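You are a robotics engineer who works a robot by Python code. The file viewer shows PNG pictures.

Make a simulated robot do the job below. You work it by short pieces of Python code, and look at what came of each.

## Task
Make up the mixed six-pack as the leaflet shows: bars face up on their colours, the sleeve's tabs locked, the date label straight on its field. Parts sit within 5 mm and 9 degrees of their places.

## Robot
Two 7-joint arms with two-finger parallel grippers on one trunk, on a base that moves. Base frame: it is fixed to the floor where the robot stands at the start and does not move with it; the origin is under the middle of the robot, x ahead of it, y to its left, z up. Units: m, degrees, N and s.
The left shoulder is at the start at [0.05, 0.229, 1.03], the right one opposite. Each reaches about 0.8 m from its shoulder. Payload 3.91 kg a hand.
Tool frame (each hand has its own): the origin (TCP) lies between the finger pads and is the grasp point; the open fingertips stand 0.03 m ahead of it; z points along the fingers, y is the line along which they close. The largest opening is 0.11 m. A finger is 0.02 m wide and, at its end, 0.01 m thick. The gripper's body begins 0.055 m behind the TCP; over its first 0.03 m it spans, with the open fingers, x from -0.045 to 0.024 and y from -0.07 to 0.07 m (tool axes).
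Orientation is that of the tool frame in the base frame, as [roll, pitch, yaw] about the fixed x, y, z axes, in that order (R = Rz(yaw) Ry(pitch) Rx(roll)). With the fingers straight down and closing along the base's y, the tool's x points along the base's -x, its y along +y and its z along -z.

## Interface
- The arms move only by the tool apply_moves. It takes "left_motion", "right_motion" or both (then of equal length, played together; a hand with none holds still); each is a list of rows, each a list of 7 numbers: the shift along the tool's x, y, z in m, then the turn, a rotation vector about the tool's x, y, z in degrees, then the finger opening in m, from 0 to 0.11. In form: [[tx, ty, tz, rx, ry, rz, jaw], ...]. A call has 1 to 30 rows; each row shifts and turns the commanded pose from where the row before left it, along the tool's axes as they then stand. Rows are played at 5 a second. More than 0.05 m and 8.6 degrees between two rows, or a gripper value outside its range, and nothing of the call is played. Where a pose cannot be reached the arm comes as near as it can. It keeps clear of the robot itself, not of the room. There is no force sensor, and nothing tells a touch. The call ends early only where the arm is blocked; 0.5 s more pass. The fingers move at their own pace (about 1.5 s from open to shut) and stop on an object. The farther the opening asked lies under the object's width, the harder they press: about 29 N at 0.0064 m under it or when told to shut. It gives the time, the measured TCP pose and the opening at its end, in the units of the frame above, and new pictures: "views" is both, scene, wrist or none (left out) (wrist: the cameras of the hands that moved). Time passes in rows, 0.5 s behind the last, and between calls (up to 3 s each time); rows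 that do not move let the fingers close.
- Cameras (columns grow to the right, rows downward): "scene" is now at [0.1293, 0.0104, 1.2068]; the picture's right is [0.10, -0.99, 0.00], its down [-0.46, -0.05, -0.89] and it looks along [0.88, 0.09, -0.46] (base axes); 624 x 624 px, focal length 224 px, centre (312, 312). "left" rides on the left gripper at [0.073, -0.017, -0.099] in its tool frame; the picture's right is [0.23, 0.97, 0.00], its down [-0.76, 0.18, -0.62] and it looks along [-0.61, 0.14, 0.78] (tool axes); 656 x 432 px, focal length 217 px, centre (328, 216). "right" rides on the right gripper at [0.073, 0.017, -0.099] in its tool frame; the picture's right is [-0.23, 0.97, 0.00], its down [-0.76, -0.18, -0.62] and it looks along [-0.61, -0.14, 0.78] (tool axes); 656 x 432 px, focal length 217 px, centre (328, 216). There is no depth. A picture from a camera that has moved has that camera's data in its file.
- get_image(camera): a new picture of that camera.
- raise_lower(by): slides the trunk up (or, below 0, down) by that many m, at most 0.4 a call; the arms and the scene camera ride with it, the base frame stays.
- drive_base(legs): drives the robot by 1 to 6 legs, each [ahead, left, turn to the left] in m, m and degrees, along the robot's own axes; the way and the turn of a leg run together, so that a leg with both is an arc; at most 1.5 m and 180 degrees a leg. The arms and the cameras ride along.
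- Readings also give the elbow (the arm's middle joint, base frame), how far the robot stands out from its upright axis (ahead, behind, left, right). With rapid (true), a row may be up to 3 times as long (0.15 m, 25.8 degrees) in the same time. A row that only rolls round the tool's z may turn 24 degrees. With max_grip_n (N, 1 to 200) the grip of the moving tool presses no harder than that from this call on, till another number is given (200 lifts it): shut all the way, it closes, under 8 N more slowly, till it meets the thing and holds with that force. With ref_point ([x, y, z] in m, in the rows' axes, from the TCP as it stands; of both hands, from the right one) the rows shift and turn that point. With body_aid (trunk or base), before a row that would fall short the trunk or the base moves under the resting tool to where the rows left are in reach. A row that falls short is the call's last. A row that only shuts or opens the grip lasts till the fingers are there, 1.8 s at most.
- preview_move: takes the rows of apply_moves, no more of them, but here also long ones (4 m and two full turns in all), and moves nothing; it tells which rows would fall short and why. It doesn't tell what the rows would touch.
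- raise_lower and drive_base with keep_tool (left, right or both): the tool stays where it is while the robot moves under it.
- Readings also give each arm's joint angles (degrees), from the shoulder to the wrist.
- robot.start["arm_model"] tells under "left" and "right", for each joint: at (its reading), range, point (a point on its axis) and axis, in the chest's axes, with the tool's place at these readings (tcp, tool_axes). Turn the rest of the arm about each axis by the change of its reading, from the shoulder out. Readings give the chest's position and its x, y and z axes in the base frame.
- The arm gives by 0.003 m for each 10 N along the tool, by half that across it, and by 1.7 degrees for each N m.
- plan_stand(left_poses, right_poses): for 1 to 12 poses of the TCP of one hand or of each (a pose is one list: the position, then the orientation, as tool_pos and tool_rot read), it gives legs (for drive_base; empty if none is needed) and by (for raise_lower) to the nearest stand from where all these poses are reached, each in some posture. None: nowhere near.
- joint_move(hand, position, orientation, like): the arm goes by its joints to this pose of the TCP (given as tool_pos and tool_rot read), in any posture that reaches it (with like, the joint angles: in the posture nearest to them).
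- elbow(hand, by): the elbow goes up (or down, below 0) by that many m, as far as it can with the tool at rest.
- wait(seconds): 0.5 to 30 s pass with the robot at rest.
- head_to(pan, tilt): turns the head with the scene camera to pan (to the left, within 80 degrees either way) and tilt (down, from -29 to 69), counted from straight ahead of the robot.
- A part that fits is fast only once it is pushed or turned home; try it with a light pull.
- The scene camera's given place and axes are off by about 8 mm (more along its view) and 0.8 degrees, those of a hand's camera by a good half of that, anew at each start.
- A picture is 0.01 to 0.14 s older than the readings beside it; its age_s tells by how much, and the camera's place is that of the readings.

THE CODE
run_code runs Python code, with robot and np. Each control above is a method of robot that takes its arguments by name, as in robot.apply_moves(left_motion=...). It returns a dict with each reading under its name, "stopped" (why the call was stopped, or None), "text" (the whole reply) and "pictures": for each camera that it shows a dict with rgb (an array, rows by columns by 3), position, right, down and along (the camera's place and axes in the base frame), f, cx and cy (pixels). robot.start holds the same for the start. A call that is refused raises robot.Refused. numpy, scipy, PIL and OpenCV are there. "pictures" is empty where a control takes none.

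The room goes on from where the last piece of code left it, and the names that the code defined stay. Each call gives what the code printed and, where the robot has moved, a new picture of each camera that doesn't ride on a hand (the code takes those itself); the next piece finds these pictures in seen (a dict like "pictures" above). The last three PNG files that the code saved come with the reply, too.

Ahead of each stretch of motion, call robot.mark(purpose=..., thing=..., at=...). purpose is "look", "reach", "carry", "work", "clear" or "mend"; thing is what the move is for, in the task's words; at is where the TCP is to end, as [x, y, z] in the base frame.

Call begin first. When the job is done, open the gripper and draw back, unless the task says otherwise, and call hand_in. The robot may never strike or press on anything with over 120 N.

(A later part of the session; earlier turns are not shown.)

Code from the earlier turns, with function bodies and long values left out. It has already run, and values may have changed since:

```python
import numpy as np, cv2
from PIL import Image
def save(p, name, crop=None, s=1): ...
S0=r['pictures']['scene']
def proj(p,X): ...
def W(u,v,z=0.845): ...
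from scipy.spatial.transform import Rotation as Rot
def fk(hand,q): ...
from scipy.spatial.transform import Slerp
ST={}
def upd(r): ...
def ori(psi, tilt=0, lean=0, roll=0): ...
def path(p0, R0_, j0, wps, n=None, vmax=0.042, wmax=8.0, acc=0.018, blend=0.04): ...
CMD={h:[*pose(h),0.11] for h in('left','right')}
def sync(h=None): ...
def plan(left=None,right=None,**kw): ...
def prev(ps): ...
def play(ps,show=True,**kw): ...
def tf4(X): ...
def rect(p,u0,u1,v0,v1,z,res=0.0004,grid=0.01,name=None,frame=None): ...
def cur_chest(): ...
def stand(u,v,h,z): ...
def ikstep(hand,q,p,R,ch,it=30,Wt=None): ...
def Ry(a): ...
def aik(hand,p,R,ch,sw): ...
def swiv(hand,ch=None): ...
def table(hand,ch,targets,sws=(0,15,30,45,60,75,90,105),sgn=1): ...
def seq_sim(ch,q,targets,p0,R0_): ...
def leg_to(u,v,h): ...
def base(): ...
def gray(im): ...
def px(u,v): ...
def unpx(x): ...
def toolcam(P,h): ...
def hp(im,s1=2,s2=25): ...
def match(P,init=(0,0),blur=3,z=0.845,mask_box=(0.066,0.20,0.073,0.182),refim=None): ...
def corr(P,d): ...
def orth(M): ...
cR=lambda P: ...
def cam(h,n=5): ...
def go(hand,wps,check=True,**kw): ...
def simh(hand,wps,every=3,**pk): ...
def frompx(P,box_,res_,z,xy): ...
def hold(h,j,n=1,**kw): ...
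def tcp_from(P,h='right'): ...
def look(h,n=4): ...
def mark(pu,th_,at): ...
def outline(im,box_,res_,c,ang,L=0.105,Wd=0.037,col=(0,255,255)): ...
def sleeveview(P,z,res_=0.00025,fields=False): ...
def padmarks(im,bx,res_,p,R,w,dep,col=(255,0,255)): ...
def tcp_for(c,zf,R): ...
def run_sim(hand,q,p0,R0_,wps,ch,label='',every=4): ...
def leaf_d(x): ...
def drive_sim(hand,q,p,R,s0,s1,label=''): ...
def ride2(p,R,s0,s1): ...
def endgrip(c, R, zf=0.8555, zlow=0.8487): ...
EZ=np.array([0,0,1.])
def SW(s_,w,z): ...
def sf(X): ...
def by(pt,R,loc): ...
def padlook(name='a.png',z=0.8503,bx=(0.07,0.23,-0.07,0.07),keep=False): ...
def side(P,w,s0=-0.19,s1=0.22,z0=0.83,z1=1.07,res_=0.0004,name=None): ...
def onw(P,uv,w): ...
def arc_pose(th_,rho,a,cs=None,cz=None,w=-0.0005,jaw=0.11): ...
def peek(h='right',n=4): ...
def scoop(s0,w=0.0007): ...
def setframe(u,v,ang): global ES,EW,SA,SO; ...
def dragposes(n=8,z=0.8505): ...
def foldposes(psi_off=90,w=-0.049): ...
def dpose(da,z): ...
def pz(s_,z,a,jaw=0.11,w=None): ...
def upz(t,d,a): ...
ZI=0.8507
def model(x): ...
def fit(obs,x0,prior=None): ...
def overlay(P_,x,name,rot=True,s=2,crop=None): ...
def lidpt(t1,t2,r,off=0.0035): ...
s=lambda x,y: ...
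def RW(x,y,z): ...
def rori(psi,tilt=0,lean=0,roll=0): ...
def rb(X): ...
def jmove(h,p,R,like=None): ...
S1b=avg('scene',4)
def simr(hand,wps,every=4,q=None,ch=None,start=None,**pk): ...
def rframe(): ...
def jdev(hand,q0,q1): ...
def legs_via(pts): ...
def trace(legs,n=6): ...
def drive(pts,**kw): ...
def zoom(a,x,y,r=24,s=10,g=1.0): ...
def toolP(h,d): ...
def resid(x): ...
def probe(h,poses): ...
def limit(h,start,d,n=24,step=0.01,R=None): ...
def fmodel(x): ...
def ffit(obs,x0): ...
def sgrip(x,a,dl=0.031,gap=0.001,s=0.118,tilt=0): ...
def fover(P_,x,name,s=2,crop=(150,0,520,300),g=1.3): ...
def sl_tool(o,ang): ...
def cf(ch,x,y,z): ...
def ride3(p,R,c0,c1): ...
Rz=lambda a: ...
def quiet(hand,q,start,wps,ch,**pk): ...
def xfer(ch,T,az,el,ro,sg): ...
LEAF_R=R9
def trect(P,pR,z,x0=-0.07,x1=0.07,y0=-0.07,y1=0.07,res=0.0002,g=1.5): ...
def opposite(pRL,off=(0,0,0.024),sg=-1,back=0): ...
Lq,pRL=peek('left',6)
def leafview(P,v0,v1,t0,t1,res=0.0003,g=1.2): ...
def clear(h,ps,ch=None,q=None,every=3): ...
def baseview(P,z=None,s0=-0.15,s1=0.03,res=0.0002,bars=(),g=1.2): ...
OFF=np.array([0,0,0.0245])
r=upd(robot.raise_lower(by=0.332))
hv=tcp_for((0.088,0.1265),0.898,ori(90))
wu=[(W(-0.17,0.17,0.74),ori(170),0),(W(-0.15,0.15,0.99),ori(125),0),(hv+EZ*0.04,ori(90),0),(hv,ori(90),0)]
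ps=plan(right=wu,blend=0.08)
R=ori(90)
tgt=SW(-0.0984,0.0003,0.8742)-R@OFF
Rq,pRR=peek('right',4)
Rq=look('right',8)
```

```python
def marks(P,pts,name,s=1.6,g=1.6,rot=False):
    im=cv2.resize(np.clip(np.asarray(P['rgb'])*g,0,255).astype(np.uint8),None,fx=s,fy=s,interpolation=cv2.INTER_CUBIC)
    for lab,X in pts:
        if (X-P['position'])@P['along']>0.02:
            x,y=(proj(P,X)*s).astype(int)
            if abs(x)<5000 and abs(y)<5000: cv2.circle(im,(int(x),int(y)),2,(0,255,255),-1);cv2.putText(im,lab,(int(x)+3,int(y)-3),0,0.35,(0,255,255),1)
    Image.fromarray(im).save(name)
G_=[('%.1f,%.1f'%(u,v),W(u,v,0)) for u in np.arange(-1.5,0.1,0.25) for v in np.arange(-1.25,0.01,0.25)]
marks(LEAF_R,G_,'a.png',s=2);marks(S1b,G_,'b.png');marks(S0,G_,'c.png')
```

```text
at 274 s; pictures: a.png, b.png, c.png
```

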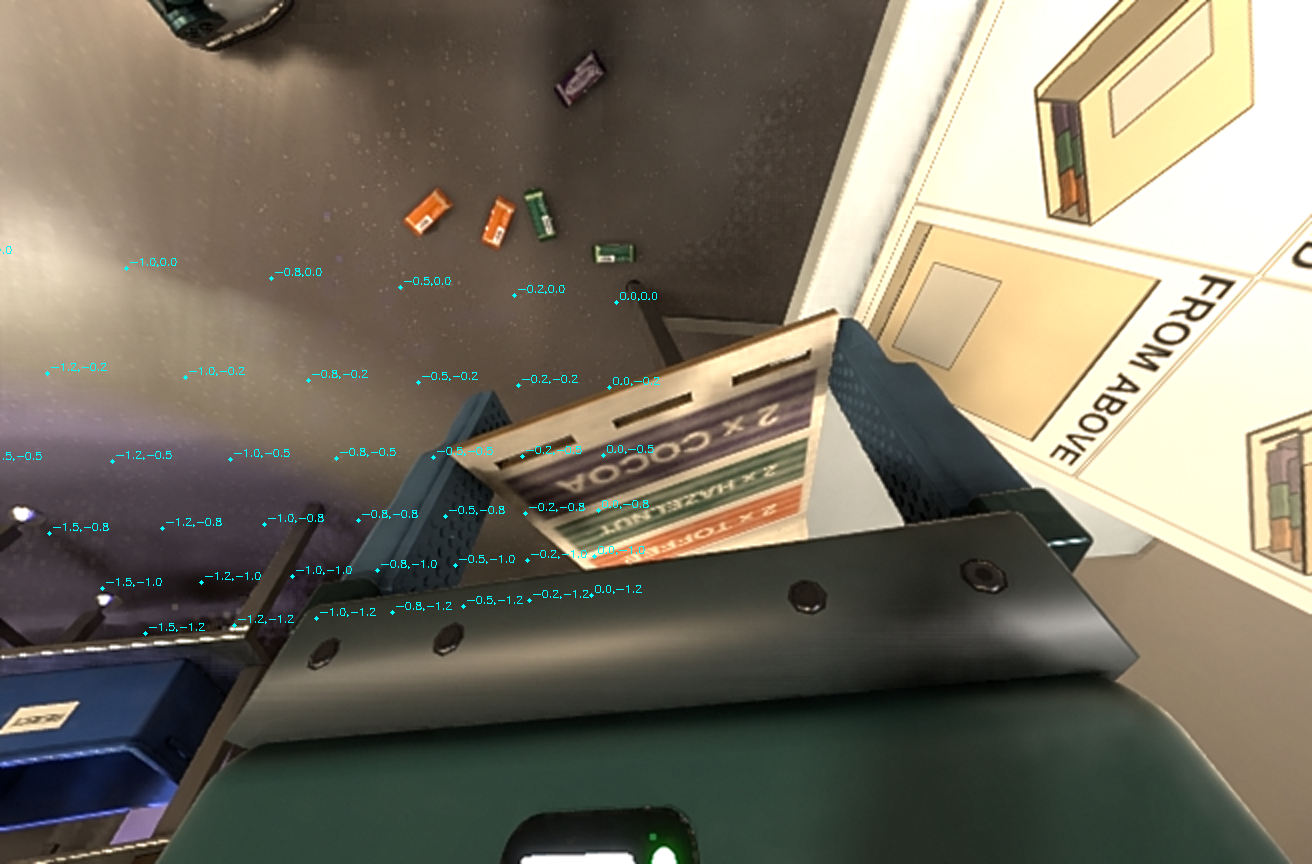

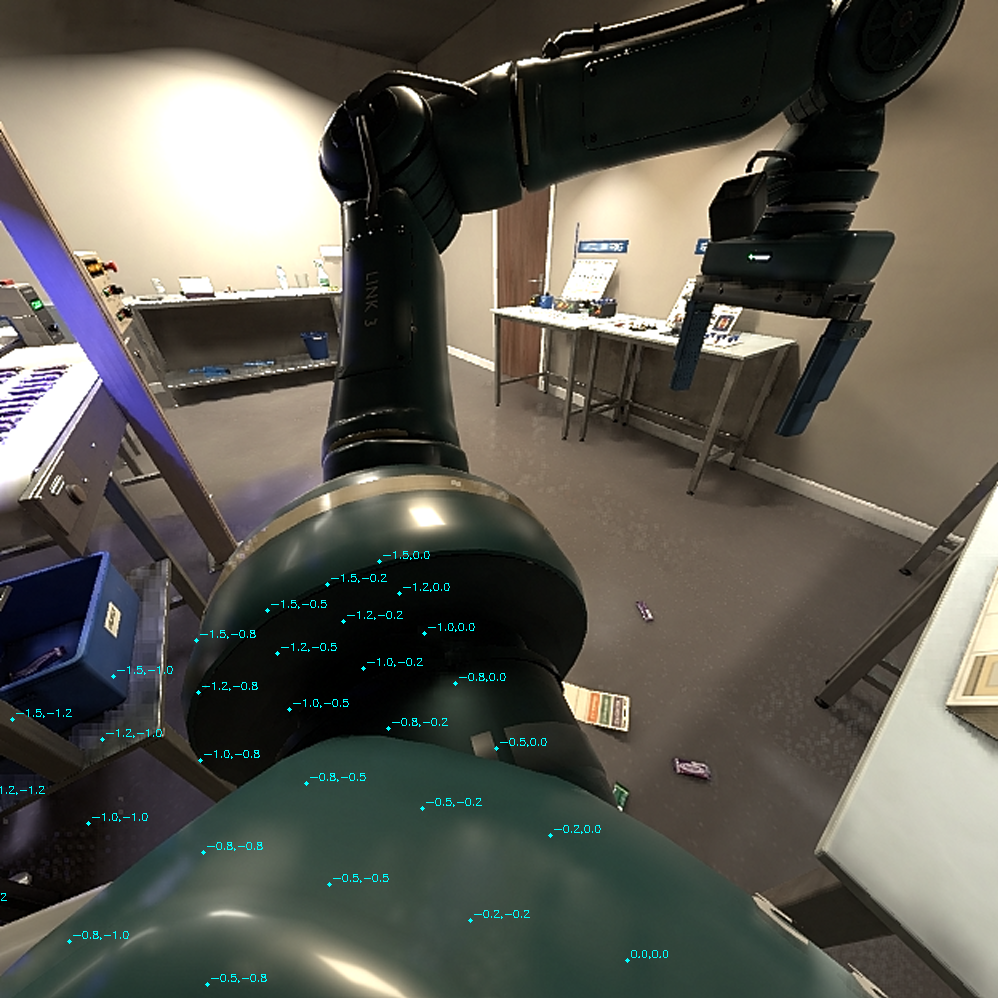

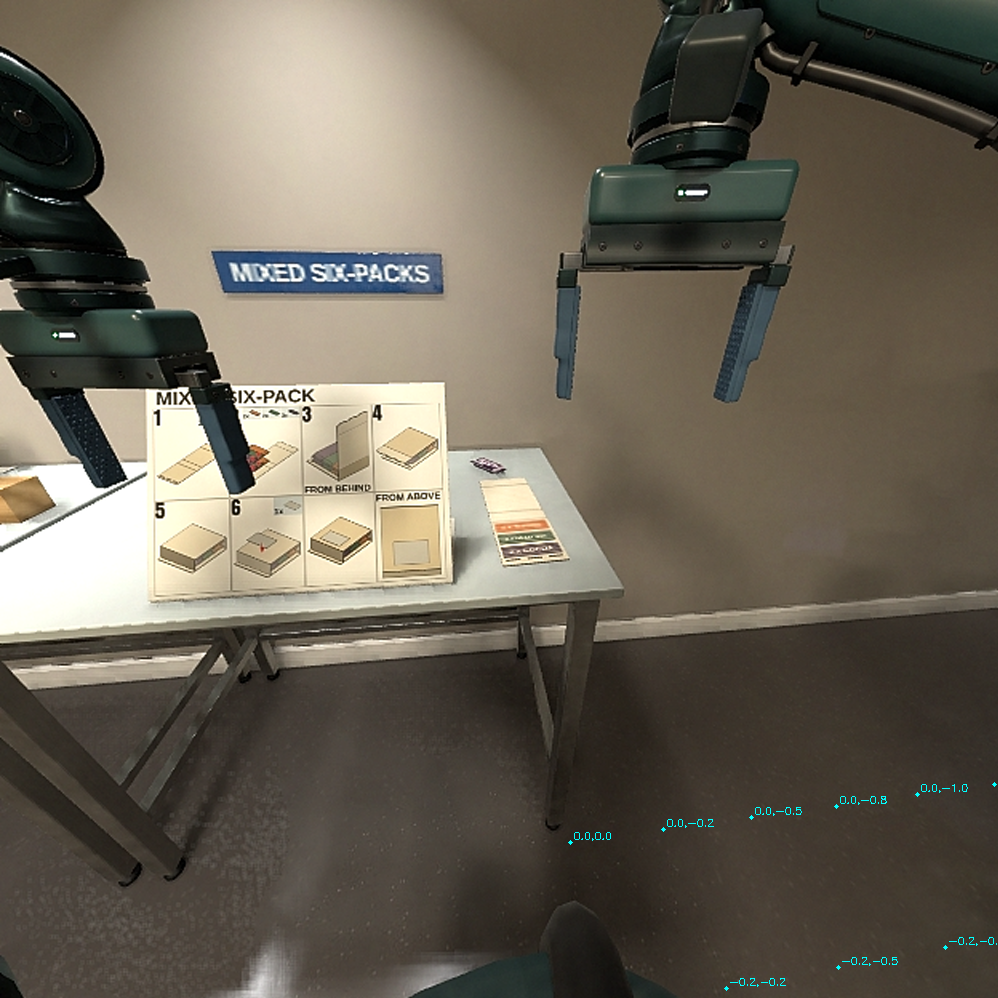

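```python
S1=(-0.4365,-0.239,3);ch1=stand(*S1,1.113);ch=cur_chest()
tB=np.array([-0.4175,0.162]);atB=43;tA=np.array([-0.278,0.154]);atA=68
XF=((0.35,-0.05,-0.08),-90,20,120,-1)
lp,lR=ride3(W(*tB,0.47),ori(atB),ch1,ch);p,R,_=CMD['left'];sl=Slerp([0,1],Rot.from_matrix([R,lR]))
for m in[(0.33,0.33,-0.27),(0.30,0.40,-0.25),(0.25,0.45,-0.3)]:
    wl=[(cf(ch,*m),sl(0.5).as_matrix(),0.07),(lp,lR,0.07)];q,ps=simr('left',wl,every=6,blend=0.15)
_,(b,RR)=xfer(ch,*XF);p,R,_=CMD['right'];sl=Slerp([0,1],Rot.from_matrix([R,RR]));print(np.degrees(Rot.from_matrix(R.T@RR).magnitude()))
for f_ in(0.3,0.5):
    wr=[(W(-0.06,0.16,1.03),sl(f_).as_matrix(),0.11),(b-0.10*RR[:,2],RR,0.11)];q,ps=simr('right',wr,every=5,blend=0.1);clear('right',ps)
```

```text
0 [ 0.358  0.004 -0.1  ] [ 18.  33. -36. 119. 134. -39. -18.] e 0.0000 elb [ 0.15  0.39 -0.25] dq 3
6 [ 0.339  0.216 -0.211] [-27.  76.   0. 122. 150. -40. -20.] e 0.0000 elb [ 0.03  0.53 -0.08] dq 14
12 [ 0.257  0.346 -0.364] [-65.  66.  26. 116. 111. -41.   3.] e 0.0000 elb [-0.05  0.52 -0.07] dq 8
18 [ 0.107  0.383 -0.557] [-53.  51.  -6. 101.  52. -32.  41.] e 0.0000 elb [-0.09  0.47 -0.13] dq 10
22 [ 0.04   0.399 -0.643] [-45.  35. -10.  83.  31. -34.  46.] e 0.0000 elb [-0.11  0.41 -0.2 ] dq 2
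maxerr 0.0000 limmargin 1 rows 23
0 [ 0.357  0.005 -0.099] [ 18.  33. -35. 119. 134. -39. -18.] e 0.0000 elb [ 0.15  0.39 -0.25] dq 3
6 [ 0.324  0.23  -0.185] [-39.  71.  17. 123. 150. -48. -20.] e 0.0000 elb [ 0.    0.52 -0.09] dq 16
12 [ 0.258  0.389 -0.311] [-64.  58.  41. 111. 120. -60.  -5.] e 0.0000 elb [-0.08  0.5  -0.08] dq 7
18 [ 0.125  0.4   -0.515] [-60.  49.   9. 105.  69. -37.  21.] e 0.0000 elb [-0.12  0.46 -0.12] dq 11
23 [ 0.04   0.399 -0.643] [-45.  29.  -2.  83.  32. -38.  37.] e 0.0000 elb [-0.13  0.38 -0.2 ] dq 2
maxerr 0.0000 limmargin 1 rows 24
0 [ 0.356  0.003 -0.099] [ 18.  32. -35. 119. 134. -40. -19.] e 0.0000 elb [ 0.15  0.38 -0.25] dq 3
6 [ 0.306  0.212 -0.193] [-36.  66.  10. 123. 151. -50. -27.] e 0.0000 elb [-0.01  0.51 -0.11] dq 14
12 [ 0.247  0.402 -0.302] [-65.  59.  39. 104. 135. -67. -23.] e 0.0000 elb [-0.08  0.5  -0.08] dq 5
18 [ 0.137  0.423 -0.485] [-64.  51.  17. 102.  92. -40.  -1.] e 0.0000 elb [-0.11  0.47 -0.1 ] dq 9
24 [ 0.04   0.399 -0.643] [-45.  30.  -3.  83.  32. -37.  38.] e 0.0000 elb [-0.13  0.38 -0.2 ] dq 3
maxerr 0.0000 limmargin 1 rows 25
150.94606024535682
0 [ 0.563 -0.436 -0.144] [ 92.  48. -84.  54. -92.  99. 103.] e 0.0000 elb [ 0.27 -0.45  0.01] dq 3
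5 [ 0.444 -0.392 -0.095] [ 99.  61. -89.  74. -68. 115. 150.] e 0.0000 elb [ 0.22 -0.49  0.03] dq 9
10 [ 0.399 -0.314 -0.07 ] [ 133.   53. -147.   81.  -21.   98.  172.] e 0.0198 elb [ 0.2  -0.47  0.12] dq 8
15 [ 0.371 -0.228 -0.052] [ 118.   56. -147.   93.    8.   76.  172.] e 0.1567 elb [ 0.22 -0.48  0.07] dq 11
20 [ 0.35  -0.165 -0.038] [ 134.   61. -147.  140.   60.   13.  172.] e 0.1296 elb [ 0.18 -0.5   0.1 ] dq 3
maxerr 0.1674 limmargin 0 rows 21
leaflet 0.101 table 0.093 max u 0.176
0 [ 0.567 -0.437 -0.146] [ 92.  47. -84.  52. -92.  99. 102.] e 0.0000 elb [ 0.27 -0.44  0.01] dq 2
5 [ 0.491 -0.413 -0.114] [ 97.  52. -91.  56. -72. 115. 138.] e 0.0000 elb [ 0.26 -0.46  0.03] dq 10
10 [ 0.42  -0.368 -0.083] [ 125.   57. -138.   72.  -28.  105.  172.] e 0.0000 elb [ 0.2  -0.48  0.09] dq 32
15 [ 0.379 -0.254 -0.057] [ 115.   58. -144.   85.    4.   84.  172.] e 0.1582 elb [ 0.22 -0.49  0.06] dq 11
20 [ 0.35  -0.165 -0.038] [ 132.   63. -144.  141.   60.   11.  172.] e 0.1318 elb [ 0.17 -0.5   0.09] dq 3
maxerr 0.1745 limmargin 0 rows 21
leaflet 0.099 table 0.091 max u 0.180
at 274 s; pictures: none, as the robot has not moved
```

```python
def bestq(hand,p,R,ch,q0,sws=range(30,131,10),wsw=None):
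    c=[]
    for sw in sws:
        for q,El,m in aik(hand,p,R,ch,sw): c.append((np.linalg.norm(q-q0)+max(0,20-m)*5,sw,q,m))
    c.sort(key=lambda t:t[0]);return c[0][2]
def jwps(hand,p,R,jaw,sws=range(30,131,10),start=None,q0=None,ch=None,n=6,q1=None,show=True):
    ch=ch or cur_chest();q0=np.array(ST[hand+'_joint angles'] if q0 is None else q0,float);p0,R0_,j0=start or CMD[hand]
    q1=bestq(hand,p,R,ch,q0,sws) if q1 is None else np.array(q1,float)
    if show: print('aim q',q1.round(0))
    F=lambda q:(lambda t:(ch[0]+ch[1]@t[0],ch[1]@t[1]))(fk(hand,q))
    e0=p0-F(q0)[0];e1=p-F(q1)[0];out=[]
    for t in np.linspace(0,1,n+1)[1:-1]:
        a,Ra=F(q0+(q1-q0)*t);out.append((a+e0*(1-t)+e1*t,Ra,j0+(jaw-j0)*min(1,2*t)))
    return out+[(p,R,jaw)]
wl=jwps('left',lp,lR,0.07,sws=[60]);q,ps=simr('left',wl,every=4,blend=0.05);clear('left',ps)
wr=jwps('right',b-0.10*RR[:,2],RR,0.11,q1=bestq('right',b-0.10*RR[:,2],RR,ch,np.array([50,65,-45,125,-50,50,-75])));q,ps=simr('right',wr,every=4,blend=0.05);clear('right',ps)
ps=plan(left=wl,right=wr,blend=0.05);prev(ps);print(len(ps['left']))
```

```text
aim q [-45.  33.  -6.  83.  32. -36.  42.]
0 [ 0.363 -0.007 -0.108] [ 19.  30. -37. 117. 133. -39. -19.] e 0.0000 elb [ 0.15  0.38 -0.25] dq 1
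4 [ 0.393  0.034 -0.256] [ 12.  40. -42. 110. 126. -28. -15.] e 0.0000 elb [ 0.11  0.42 -0.24] dq 3
8 [ 0.369  0.103 -0.404] [  9.  49. -54. 103. 118. -15.  -4.] e 0.0000 elb [ 0.09  0.45 -0.21] dq 4
12 [ 0.297  0.189 -0.524] [ 26.  57. -93.  97. 114.   5.  14.] e 0.0000 elb [ 0.13  0.48 -0.17] dq 16
16 [ 0.19   0.285 -0.604] [  34.   56. -121.   91.  138.   18.    3.] e 0.0000 elb [ 0.15  0.48 -0.16] dq 5
20 [ 0.067  0.379 -0.638] [  31.   55. -135.   85.  153.   25.   -2.] e 0.0000 elb [ 0.13  0.47 -0.17] dq 3
22 [ 0.04   0.399 -0.643] [  29.   54. -136.   83.  156.   26.   -3.] e 0.0000 elb [ 0.13  0.47 -0.18] dq 1
maxerr 0.0000 limmargin 8 rows 23
leaflet 0.129 table 0.094 max u -0.099
aim q [ 57.  79. -48. 124. -34.  56. -90.]
0 [ 0.573 -0.435 -0.149] [ 91.  48. -84.  53. -92.  96.  98.] e 0.0000 elb [ 0.27 -0.45  0.01] dq 2
4 [ 0.567 -0.393 -0.158] [ 87.  52. -79.  63. -85.  91.  75.] e 0.0000 elb [ 0.26 -0.46 -0.01] dq 7
8 [ 0.552 -0.348 -0.156] [ 83.  56. -74.  72. -78.  85.  50.] e 0.0000 elb [ 0.24 -0.48 -0.02] dq 6
12 [ 0.528 -0.306 -0.144] [ 77.  61. -69.  82. -70.  80.  24.] e 0.0000 elb [ 0.22 -0.49 -0.03] dq 6
16 [ 0.496 -0.266 -0.123] [ 72.  65. -63.  92. -61.  74.  -3.] e 0.0000 elb [ 0.19 -0.5  -0.04] dq 7
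20 [ 0.455 -0.229 -0.095] [ 66.  69. -57. 102. -53.  69. -31.] e 0.0000 elb [ 0.17 -0.51 -0.04] dq 7
24 [ 0.404 -0.195 -0.065] [ 59.  73. -50. 113. -44.  62. -61.] e 0.0000 elb [ 0.14 -0.52 -0.04] dq 7
28 [ 0.354 -0.168 -0.04 ] [ 53.  78. -44. 123. -36.  57. -87.] e 0.0000 elb [ 0.12 -0.53 -0.04] dq 4
29 [ 0.35  -0.165 -0.038] [ 52.  78. -43. 124. -35.  56. -89.] e 0.0000 elb [ 0.12 -0.53 -0.04] dq 2
maxerr 0.0000 limmargin 19 rows 30
leaflet 0.003 table 0.059 max u 0.181
every row is in reach
30
at 274 s; pictures: scene
```

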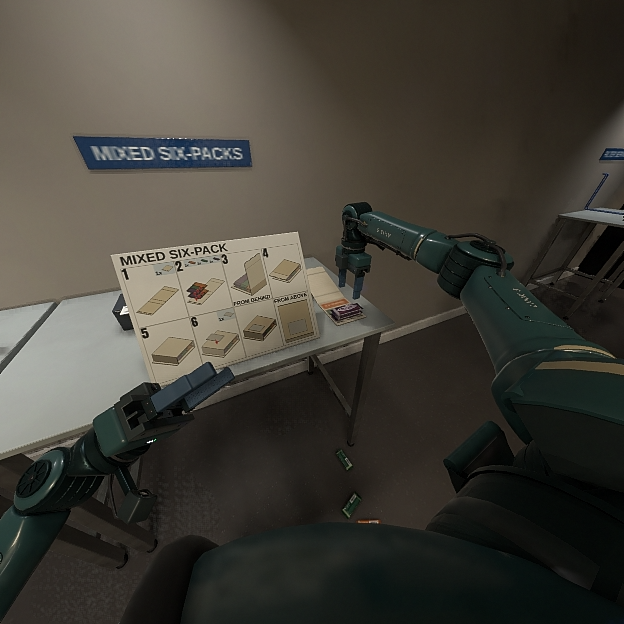

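```python
mark('mend','fallen toffee bars: walk round to them',W(*tB,0.47))
drive([(-0.76,0.36,5),(-0.80,0.0,3)])
ch=cur_chest();lp,lR=ride3(W(*tB,0.47),ori(atB),ch1,ch);p,R,_=CMD['left'];sl=Slerp([0,1],Rot.from_matrix([R,lR]))
for m,f_ in[((0.38,0.33,-0.30),0.5),((0.36,0.30,-0.33),0.5),((0.36,0.33,-0.30),0.7),((0.40,0.35,-0.25),0.7)]:
    wl=[(cf(ch,*m),sl(f_).as_matrix(),0.07),(lp,lR,0.07)];q,me,mm,md,n,pts=quiet('left',ST['left_joint angles'],CMD['left'],wl,ch,blend=0.15);print(m,f_,q.round(0),round(mm),round(md),n,rb(pts[3]))
```

```text
None (array([-0.795, -0.   ]), 4.1) t 279.6 [0.63, 0.295, 0.442, 0.538]
(0.38, 0.33, -0.3) 0.5 [-40.  47. -27.  83.  27. -28.  67.] 12 27 24 [-0.076  0.453  0.937]
(0.36, 0.3, -0.33) 0.5 [-38.  49. -32.  83.  25. -27.  73.] 23 31 23 [-0.065  0.461  0.94 ]
(0.36, 0.33, -0.3) 0.7 [-28.  56. -50.  83.  17. -24.  93.] 18 13 25 [-0.026  0.481  0.947]
(0.4, 0.35, -0.25) 0.7 [-24.  58. -56.  83.  14. -23. 100.] 19 13 26 [-0.013  0.486  0.949]
at 280 s; pictures: scene
```

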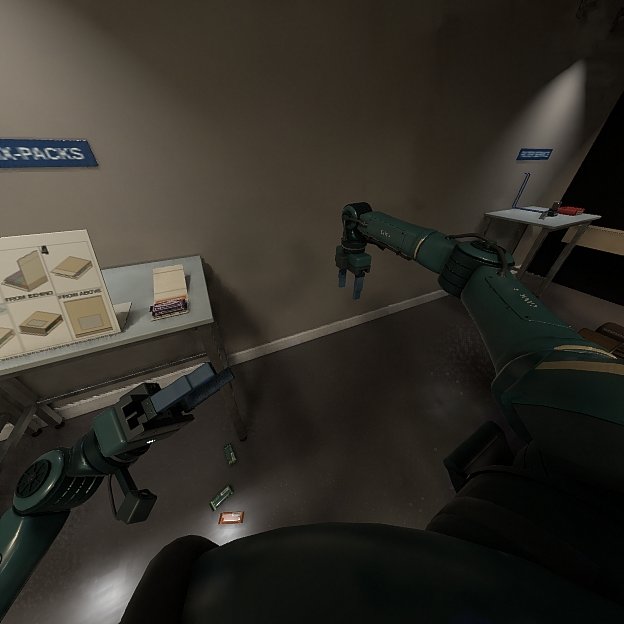

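```python
wl=[(cf(ch,0.36,0.33,-0.30),sl(0.7).as_matrix(),0.07),(lp,lR,0.07)]
_,(b,RR)=xfer(ch,*XF)
wr=jwps('right',b-0.10*RR[:,2],RR,0.11,q1=bestq('right',b-0.10*RR[:,2],RR,ch,np.array([50,65,-45,125,-50,50,-75])))
ps=plan(left=wl,right=wr,blend=0.12,wmax=8.4)
if 'every row' in prev(ps)['text']:
    mark('mend','fallen toffee bar',W(*tB,0.032));play(ps)
    drive([S1])
    r=upd(robot.raise_lower(by=-0.331));sync();print(r['stopped'],'short' in r['text'],ST['chest position'],rb(np.array(ST['right_elbow'])),rb(np.array(ST['left_elbow'])))
    def floorview(h,c,a,name='z.png',g=1.6,half=0.08,res=0.0002):
        P=look(h,6);bx=(c[0]-half,c[0]+half,c[1]-half,c[1]+half);Q=dict(P);Q['rgb']=np.clip(P['rgb']*g,0,255)
        im=rect(Q,*bx,0.0077,res=res);outline(im,bx,res,c,a,0.1035);save(im,name);print('tcp',tf4(CMD[h][0]),rb(CMD[h][0]));return P
    Lq=floorview('left',tB,atB);save(Lq,'l.png',s=1.6)
```

```text
aim q [ 57.  79. -48. 124. -34.  56. -90.]
every row is in reach
left at [-0.7869  0.4039  0.4759] err mm [-2.8 -0.8  1.6] deg 0.47 w 0.0694 elbow [-0.861  0.476  0.945] [-30.0, 55.4, -47.2, 83.3, 16.1, -24.1, 92.6] t 286.2
right at [-0.435  -0.1371  1.0811] err mm [ 0.1 -0.1  1.7] deg 0.39 w 0.1102 elbow [-0.636 -0.515  1.077] [50.6, 77.3, -40.8, 124.0, -35.9, 56.9, -87.7] t 286.2
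None (array([-0.439, -0.236]), 2.7) t 289.3 [0.415, 0.295, 0.544, 0.597]
None False [0.1681, -0.45, 0.7868] [ 0.123 -0.526  0.749] [-0.035  0.478  0.618]
tcp [-0.4237  0.1649  0.1434] [0.034 0.4   0.143]
at 294 s; pictures: scene, z.png, l.png
```

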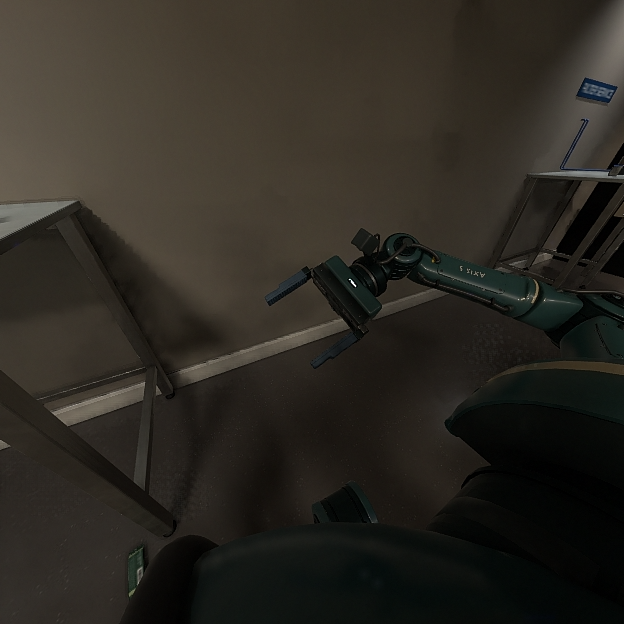

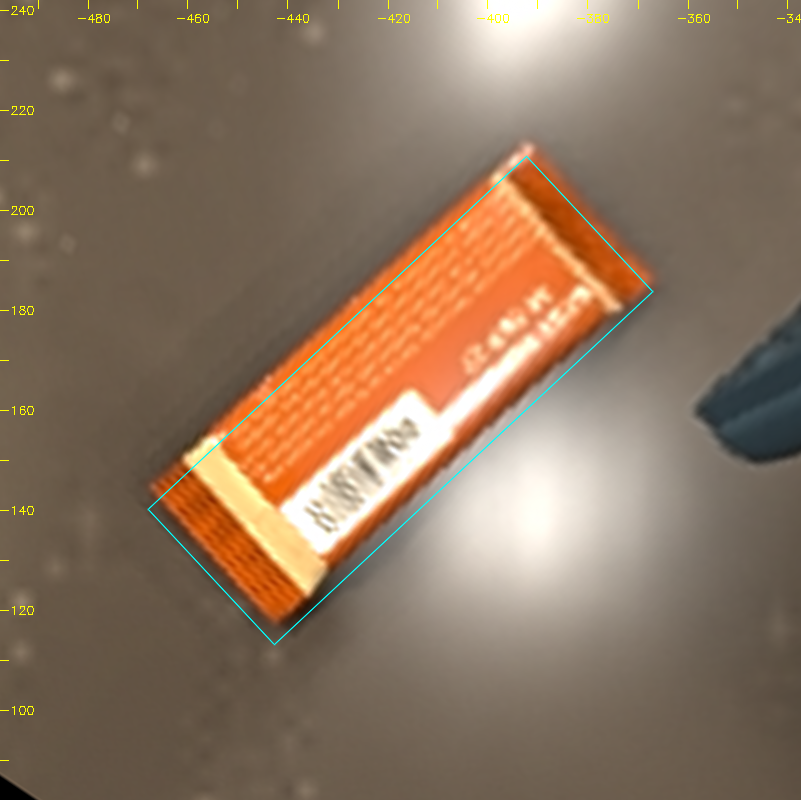

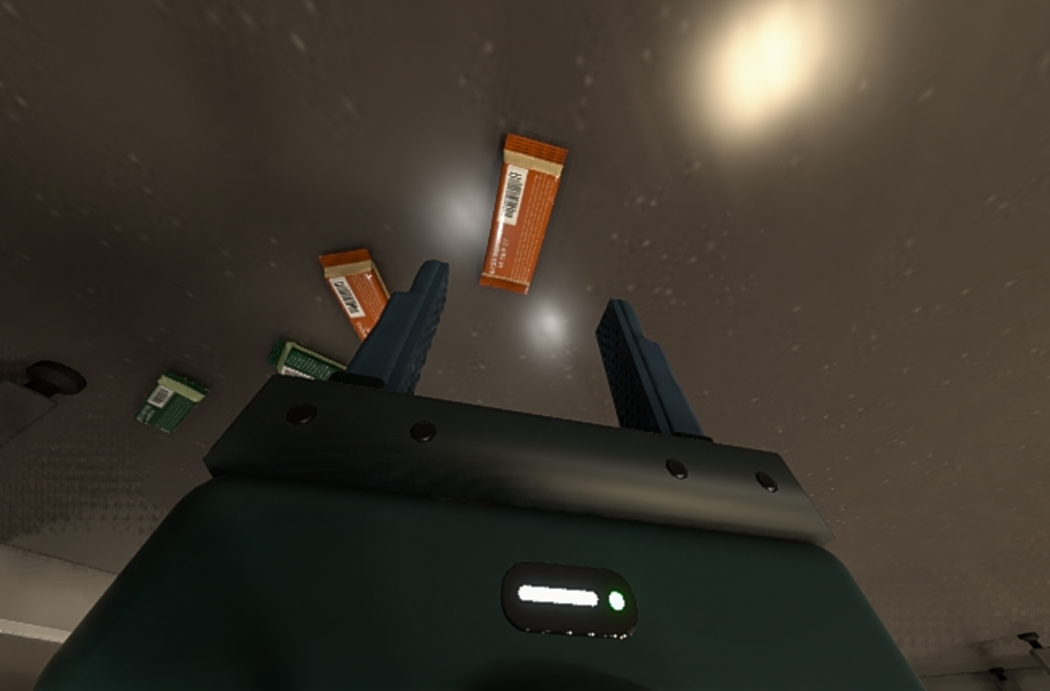

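```python
def legclear(h,ps,ch=None,q=None):
    q=ST[h+'_joint angles'] if q is None else q;ch=ch or cur_chest();m=9
    for p,R,_ in ps:
        q,e,pts=ikstep(h,q,p,R,ch)
        K=[(p+R@np.array(k),0.01) for k in([0.095,0.03,-0.1],[0.095,-0.03,-0.1],[0,0.06,0.03],[0,-0.06,0.03],[0.024,0.085,-0.1],[0.024,-0.085,-0.1],[-0.045,0.085,-0.1],[-0.045,-0.085,-0.1],[-0.045,0,-0.1],[0.055,0,0.025],[-0.055,0,0.025])]
        K+=[(pts[3]+(pts[5]-pts[3])*t,0.055) for t in np.linspace(0,1,8)]+[(pts[1]+(pts[3]-pts[1])*t,0.07) for t in np.linspace(0,1,6)]
        for X,r_ in K:
            u,v,z=tf4(X);d=np.linalg.norm([max(0.02-u,u-0.06,0),max(0.02-v,v-0.06,0),max(z-0.8,0)])
            d2=np.linalg.norm([max(0.04-u,0),max(0.02-v,v-0.055,0),max(0.23-z,z-0.27,0)]);m=min(m,d-r_,d2-r_)
    print('leg %.3f'%m)
def pick(h,c,a,z=0.031,jaw=0.06):
    R=ori(a);ps=plan(**{h:[(W(*c,0.07),R,jaw),(W(*c,z),R,jaw,0.015)]})
    if 'every row' not in prev(ps)['text']: return False
    play(ps);hold(h,0.0,max_grip_n=10);return 0.034<ST[h+'_width']<0.039
tB=np.array([-0.4172,0.1657]);atB=42.3
ok=pick('left',tB,atB);print(ok)
ch=cur_chest();(a,RL),_=xfer(ch,*XF);p,R,_=CMD['left'];sl=Slerp([0,1],Rot.from_matrix([R,RL]))
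for m in[(0.30,0.33,-0.33),(0.27,0.36,-0.3)]:
    wl=[(p+EZ*0.07,R,0),(cf(ch,*m),sl(0.3).as_matrix(),0),(a,RL,0)];q,ps=simr('left',wl,every=5,blend=0.12);clear('left',ps);legclear('left',ps);prev(plan(left=wl,blend=0.12))
```

```text
every row is in reach
left at [-0.4163  0.1655  0.0325] err mm [ 0.9 -0.2  1.5] deg 0.33 w 0.0611 elbow [-0.427  0.159  0.524] [-4.5, 35.3, -78.2, 38.2, 43.3, -3.3, 76.8] t 296.2
left at [-0.4165  0.1657  0.0326] err mm [ 0.7 -0.   1.6] deg 0.33 w 0.0366 elbow [-0.427  0.159  0.524] [-4.5, 35.3, -78.2, 38.2, 43.3, -3.3, 76.8] t 298.4
True
0 [ 0.044  0.4   -0.74 ] [-10.  39. -66.  47.  35.  -9.  76.] e 0.0000 elb [ 0.01  0.41 -0.25] dq 12
5 [ 0.125  0.378 -0.573] [-23.  69. -50.  98.  31. -20.  84.] e 0.0000 elb [ 0.01  0.51 -0.12] dq 7
10 [ 0.242  0.345 -0.41 ] [-10.  93. -50. 120.  79. -15.  51.] e 0.0000 elb [ 0.06  0.54 -0.  ] dq 16
15 [ 0.311  0.248 -0.275] [ 12.  95. -52. 128. 139. -20.  -3.] e 0.0000 elb [0.06 0.54 0.01] dq 11
20 [ 0.334  0.089 -0.167] [ 22.  68. -50. 130. 152. -22. -24.] e 0.0000 elb [ 0.11  0.51 -0.12] dq 8
25 [ 0.35  -0.027 -0.088] [ 29.  35. -51. 119. 150. -29. -33.] e 0.0000 elb [ 0.19  0.4  -0.22] dq 2
maxerr 0.0000 limmargin 10 rows 26
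leaflet 0.288 table 0.116 max u -0.039
leg 0.089
every row is in reach
0 [ 0.044  0.4   -0.74 ] [-10.  39. -66.  47.  35.  -9.  76.] e 0.0000 elb [ 0.01  0.41 -0.25] dq 12
5 [ 0.115  0.387 -0.564] [-27.  71. -48. 100.  29. -19.  86.] e 0.0000 elb [ 0.01  0.52 -0.11] dq 7
10 [ 0.218  0.369 -0.389] [-38. 110. -35. 122.  64.   5.  74.] e 0.0000 elb [0.12 0.52 0.07] dq 11
15 [ 0.288  0.273 -0.253] [-33. 131. -30. 131.  58.  35.  87.] e 0.0000 elb [0.17 0.47 0.15] dq 3
20 [ 0.324  0.099 -0.157] [-62. 122.  20. 133.  63.  40.  75.] e 0.0000 elb [0.21 0.49 0.06] dq 13
25 [ 0.35  -0.027 -0.088] [-64. 142.  36. 127.  76.  57.  67.] e 0.0563 elb [0.28 0.41 0.09] dq 2
maxerr 0.0563 limmargin 2 rows 26
leaflet 0.170 table 0.072 max u -0.049
leg 0.087
every row is in reach
at 298 s; pictures: scene
```

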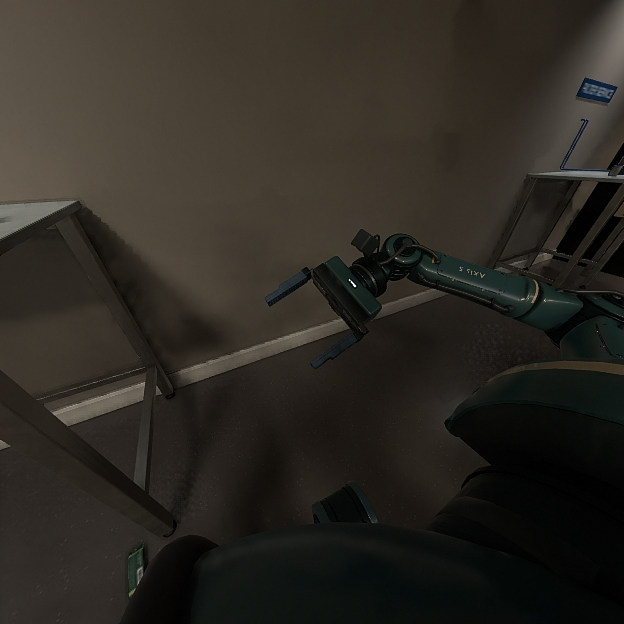

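```python
wl=[(p+EZ*0.07,R,0),(cf(ch,0.315,0.32,-0.33),sl(0.22).as_matrix(),0),(a,RL,0)];q,ps=simr('left',wl,every=5,blend=0.12);legclear('left',ps)
b,RR=opposite((a,RL),off=(0,0,0.0255),back=0.045)
ps=plan(left=wl,right=[(b,RR,0.11)],blend=0.12)
def xview():
    global pRL
    Rq=look('right',6);Lq,pRL=peek('left',6)
    im,bx=trect(Rq,pRL,0.0255,y0=-0.035,y1=0.035,g=2.0);outline(im,bx,0.0002,(0,0),0,0.1035)
    im2,bx=trect(Lq,pRL,0.0255,y0=-0.035,y1=0.035,g=2.5);outline(im2,bx,0.0002,(0,0),0,0.1035);save(np.vstack([im,im2]),'z.png')
if 'every row' in prev(ps)['text']:
    mark('mend','toffee bar: turn it face up from hand to hand',a);play(ps);xview()
```

```text
0 [ 0.044  0.4   -0.74 ] [-10.  39. -66.  47.  35.  -9.  76.] e 0.0000 elb [ 0.01  0.41 -0.25] dq 12
5 [ 0.131  0.374 -0.572] [-23.  68. -49. 100.  30. -26.  85.] e 0.0000 elb [ 0.01  0.51 -0.13] dq 7
10 [ 0.254  0.337 -0.41 ] [-10.  89. -43. 122.  62. -30.  71.] e 0.0000 elb [ 0.06  0.54 -0.02] dq 9
15 [ 0.322  0.247 -0.28 ] [  0.  92. -35. 130. 102. -24.  40.] e 0.0000 elb [0.07 0.54 0.  ] dq 10
20 [ 0.337  0.105 -0.18 ] [  7.  65. -32. 132. 121. -26.   8.] e 0.0000 elb [ 0.08  0.51 -0.14] dq 8
25 [ 0.349 -0.02  -0.093] [ 18.  27. -36. 120. 125. -38. -13.] e 0.0000 elb [ 0.15  0.36 -0.26] dq 5
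26 [ 0.35  -0.027 -0.088] [ 18.  25. -36. 119. 125. -39. -14.] e 0.0000 elb [ 0.15  0.35 -0.27] dq 2
maxerr 0.0000 limmargin 11 rows 27
leg 0.080
every row is in reach
left at [-0.0906 -0.2461  0.7018] err mm [-0.1 -0.1  3.2] deg 0.27 w 0.0366 elbow [-0.302  0.12   0.521] [18.2, 24.9, -35.8, 119.0, 125.1, -39.0, -13.8] t 304.5
right at [-0.085  -0.3327  0.7312] err mm [1.2 0.9 0.7] deg 0.33 w 0.1102 elbow [-0.257 -0.738  0.724] [53.0, 69.0, -45.8, 127.6, -47.7, 50.4, -78.9] t 304.5
at 304 s; pictures: scene, z.png
```

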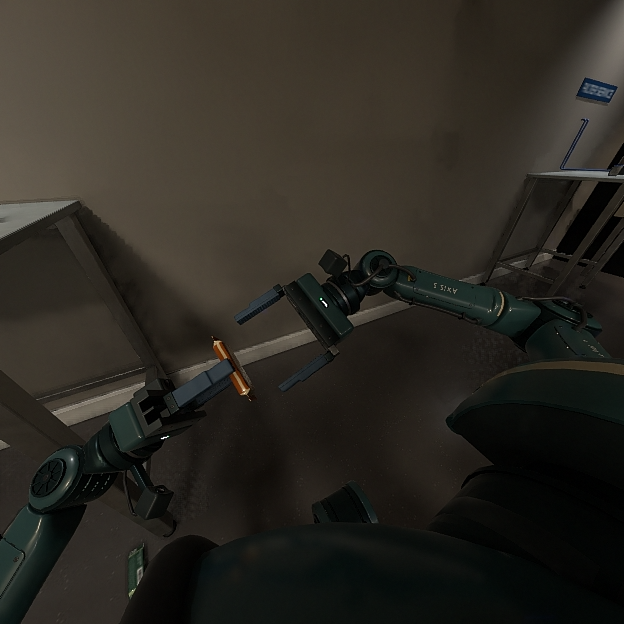

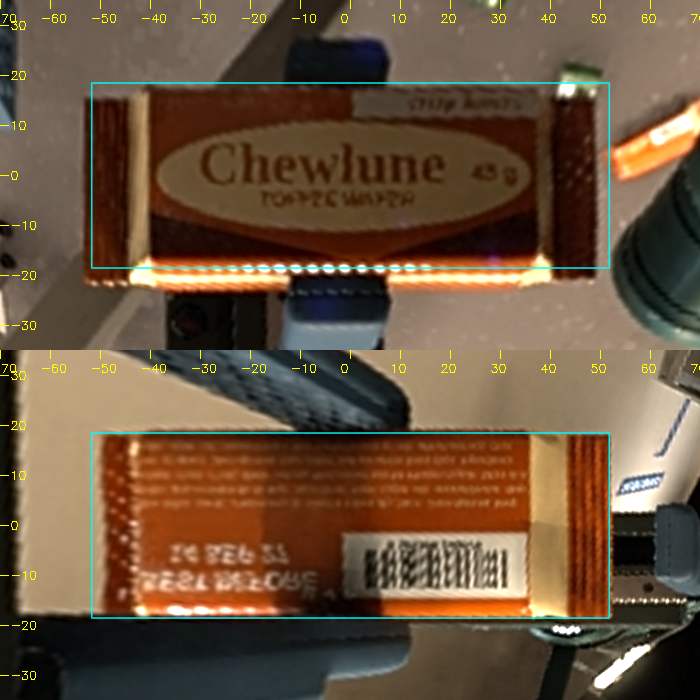

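```python
def rview(name='z.png',z=0.0229,g=2):
    Rq,pRR=peek('right',6)
    im,bx=trect(Rq,pRR,z,x0=-0.04,x1=0.04,g=g);outline(im,bx,0.0002,(0,0),90,0.1035);save(im,name);return Rq,pRR
b,RR=opposite(pRL,off=(-0.0018,-0.0024,0.0245))
go('right',[(b,RR,0.11,0.015)]);rview();
```

```text
right at [-0.0885 -0.2898  0.7184] err mm [ 0.5  0.1 -0.5] deg 0.42 w 0.1102 elbow [-0.229 -0.724  0.707] [55.3, 61.7, -51.1, 129.0, -58.0, 45.6, -71.3] t 305.8
at 306 s; pictures: scene, z.png
```

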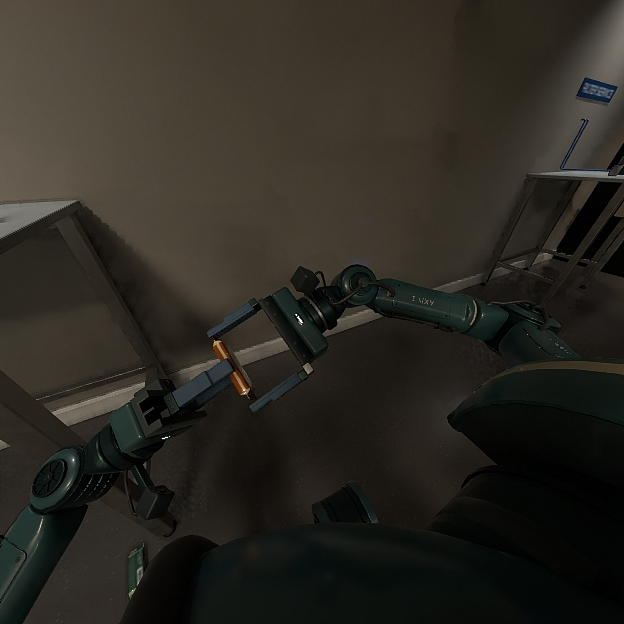

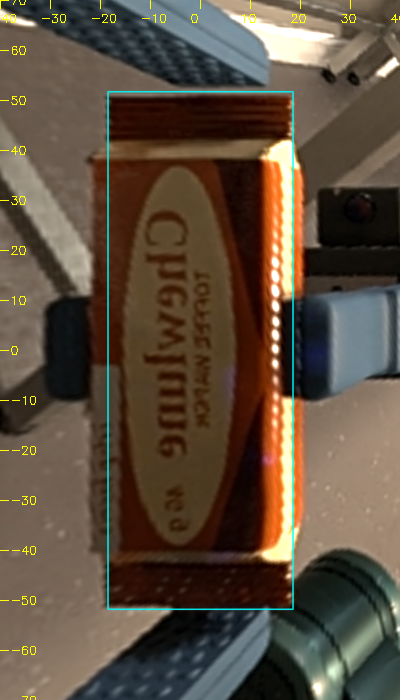

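```python
hold('right',0.0,max_grip_n=8)
if 0.100<ST['right_width']<0.1042:
    hold('left',0.06);rview('z2.png')
    sync('left');p,R,_=CMD['left'];lR=ori(atA);sl=Slerp([0,1],Rot.from_matrix([R,lR]))
    wl=[(p-0.05*R[:,2],R,0.07),(cf(ch,0.315,0.32,-0.33),sl(0.75).as_matrix(),0.07),(W(*tA,0.13),lR,0.07)]
    q,ps=simr('left',wl,every=5,blend=0.12);legclear('left',ps);clear('left',ps);t=prev(plan(left=wl,blend=0.12))['text']
    print(probe('left',[(w[0],w[1]) for w in wl]+[(W(*tA,0.031),lR)]))
```

```text
right at [-0.0882 -0.2902  0.7179] err mm [ 0.8 -0.3 -1. ] deg 0.33 w 0.1034 elbow [-0.229 -0.724  0.707] [55.3, 61.7, -51.1, 128.9, -57.9, 45.7, -71.4] t 306.7
left at [-0.0903 -0.2457  0.7018] err mm [0.2 0.2 3.2] deg 0.2 w 0.0594 elbow [-0.302  0.12   0.521] [18.1, 24.9, -35.7, 119.0, 125.2, -39.0, -13.8] t 307.5
0 [ 0.349 -0.013 -0.089] [ 16.  26. -33. 119. 127. -41. -15.] e 0.0000 elb [ 0.15  0.36 -0.27] dq 2
5 [ 0.338  0.112 -0.171] [ -6.  57. -19. 130. 130. -30.  -2.] e 0.0000 elb [ 0.05  0.49 -0.17] dq 7
10 [ 0.325  0.228 -0.26 ] [-65.  83.  30. 133. 111. -16.  35.] e 0.0000 elb [ 0.03  0.54 -0.03] dq 24
15 [ 0.294  0.323 -0.375] [-66.  90.  19. 124.  63. -27.  93.] e 0.0000 elb [ 0.06  0.54 -0.01] dq 8
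20 [ 0.221  0.362 -0.557] [-24.  55. -26.  99.  43. -44.  86.] e 0.0000 elb [-0.01  0.48 -0.17] dq 42
24 [ 0.181  0.381 -0.656] [-17.  42. -31.  75.  36. -42.  83.] e 0.0000 elb [-0.    0.43 -0.23] dq 3
maxerr 0.0793 limmargin 0 rows 25
leg 0.074
leaflet 0.295 table 0.114 max u -0.040
every row is in reach
every row is in reach
at 308 s; pictures: scene, z2.png
```

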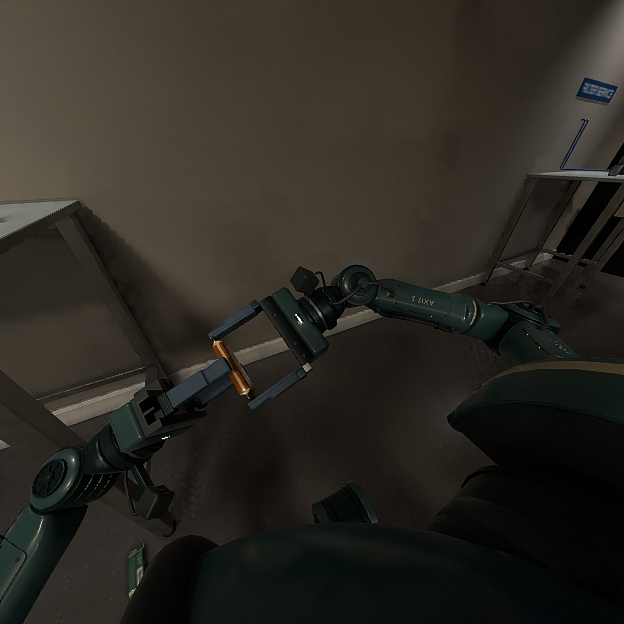

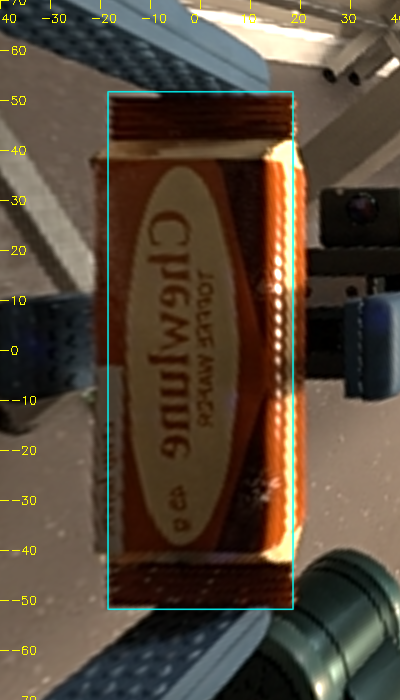

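```python
OFF=np.array([0.0004,0,0.0235])
for m,f_ in[((0.33,0.25,-0.36),0.7),((0.33,0.25,-0.36),0.85),((0.32,0.22,-0.33),0.8),((0.31,0.28,-0.42),0.85),((0.33,0.2,-0.3),0.65)]:
    wl=[(p-0.04*R[:,2],R,0.07),(cf(ch,*m),sl(f_).as_matrix(),0.07),(W(*tA,0.13),lR,0.07)]
    q,me,mm,md,n,pts=quiet('left',ST['left_joint angles'],CMD['left'],wl,ch,blend=0.12);print(m,f_,q.round(0),round(me,3),round(mm),round(md),n,rb(pts[3]),end=' ');ps=plan(left=wl,blend=0.12);legclear('left',ps['left']);prev(ps)
```

```text
(0.33, 0.25, -0.36) 0.7 [ -3.  51. -59.  75.  40. -34. 100.] 0.0 13 23 24 [0.046 0.46  0.578] leg 0.076
left hand would fall short: row 10, 11, 12, 13, 14, 15, 16, 17, 18, 19, 20, 21, 22, 23, 24 (row 10: the arm would meet the robot's body; short by 0.027 m and 7.0 degrees; another posture of the arm reaches the last pose; with body_aid the robot looks for a place from which the rows are in reach)
(0.33, 0.25, -0.36) 0.85 [ -1.  52. -63.  75.  40. -33. 103.] 0.0 8 30 26 [0.053 0.462 0.581] leg 0.074
every row is in reach
(0.32, 0.22, -0.33) 0.8 [ -2.  51. -61.  75.  40. -33. 101.] 0.0 5 28 26 [0.049 0.461 0.58 ] leg 0.079
left hand would fall short: row 17, 18, 19, 20, 21, 22, 23, 24 (row 17: the arm would meet the robot's body; short by 0.004 m and 0.0 degrees; another posture of the arm reaches the last pose; with body_aid the robot looks for a place from which the rows are in reach)
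(0.31, 0.28, -0.42) 0.85 [ -4.  50. -57.  75.  40. -34.  99.] 0.0 11 33 25 [0.041 0.458 0.576] leg 0.078
left hand would fall short: row 9, 10, 11, 12, 13, 14, 15, 16, 17, 18, 19, 20, 21, 22, 23, 24, 25 (row 9: the arm would meet the robot's body; short by 0.013 m and 4.0 degrees; another posture of the arm reaches the last pose; with body_aid the robot looks for a place from which the rows are in reach)
(0.33, 0.2, -0.3) 0.65 [ -2.  51. -62.  75.  40. -33. 102.] 0.0 7 28 25 [0.05  0.461 0.58 ] leg 0.078
left hand would fall short: row 13, 14, 15, 16, 17, 18, 19, 20, 21, 22, 23, 24, 25 (row 13: the arm would meet the robot's body; short by 0.013 m and 3.0 degrees; another posture of the arm reaches the last pose; with body_aid the robot looks for a place from which the rows are in reach)
at 308 s; pictures: scene
```

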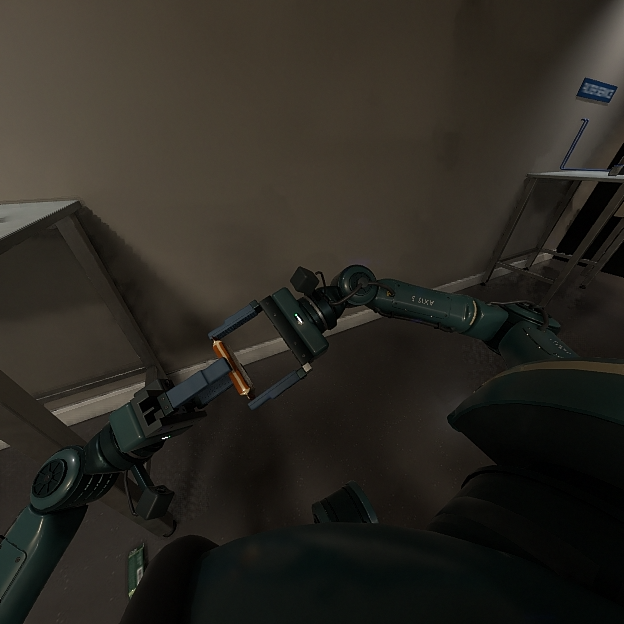

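```python
wl=[(p-0.04*R[:,2],R,0.07),(cf(ch,0.342,0.27,-0.36),sl(0.85).as_matrix(),0.07),(W(*tA,0.13),lR,0.07)]
q,me,mm,md,n,pts=quiet('left',ST['left_joint angles'],CMD['left'],wl,ch,blend=0.12);print(q.round(0),me,mm,md)
ps=plan(left=wl,blend=0.12);legclear('left',ps['left'])
if 'every row' in prev(ps)['text']:
    mark('mend','fallen toffee bar',W(*tA,0.031));play(ps)
    Lq=floorview('left',tA,atA);save(Lq,'l.png',s=1.6);LH=Lq
```

```text
[  1.  52. -66.  75.  40. -32. 104.] 9.580123406348759e-06 9.510748297102538 24.468699803404476
leg 0.065
every row is in reach
left at [-0.2792  0.1557  0.1318] err mm [-1.2  1.7  1.8] deg 0.47 w 0.0695 elbow [-0.401  0.232  0.586] [0.8, 52.8, -66.0, 75.7, 39.1, -32.3, 105.3] t 313.2
tcp [-0.2793  0.1556  0.1312] [0.178 0.383 0.131]
at 313 s; pictures: scene, z.png, l.png
```

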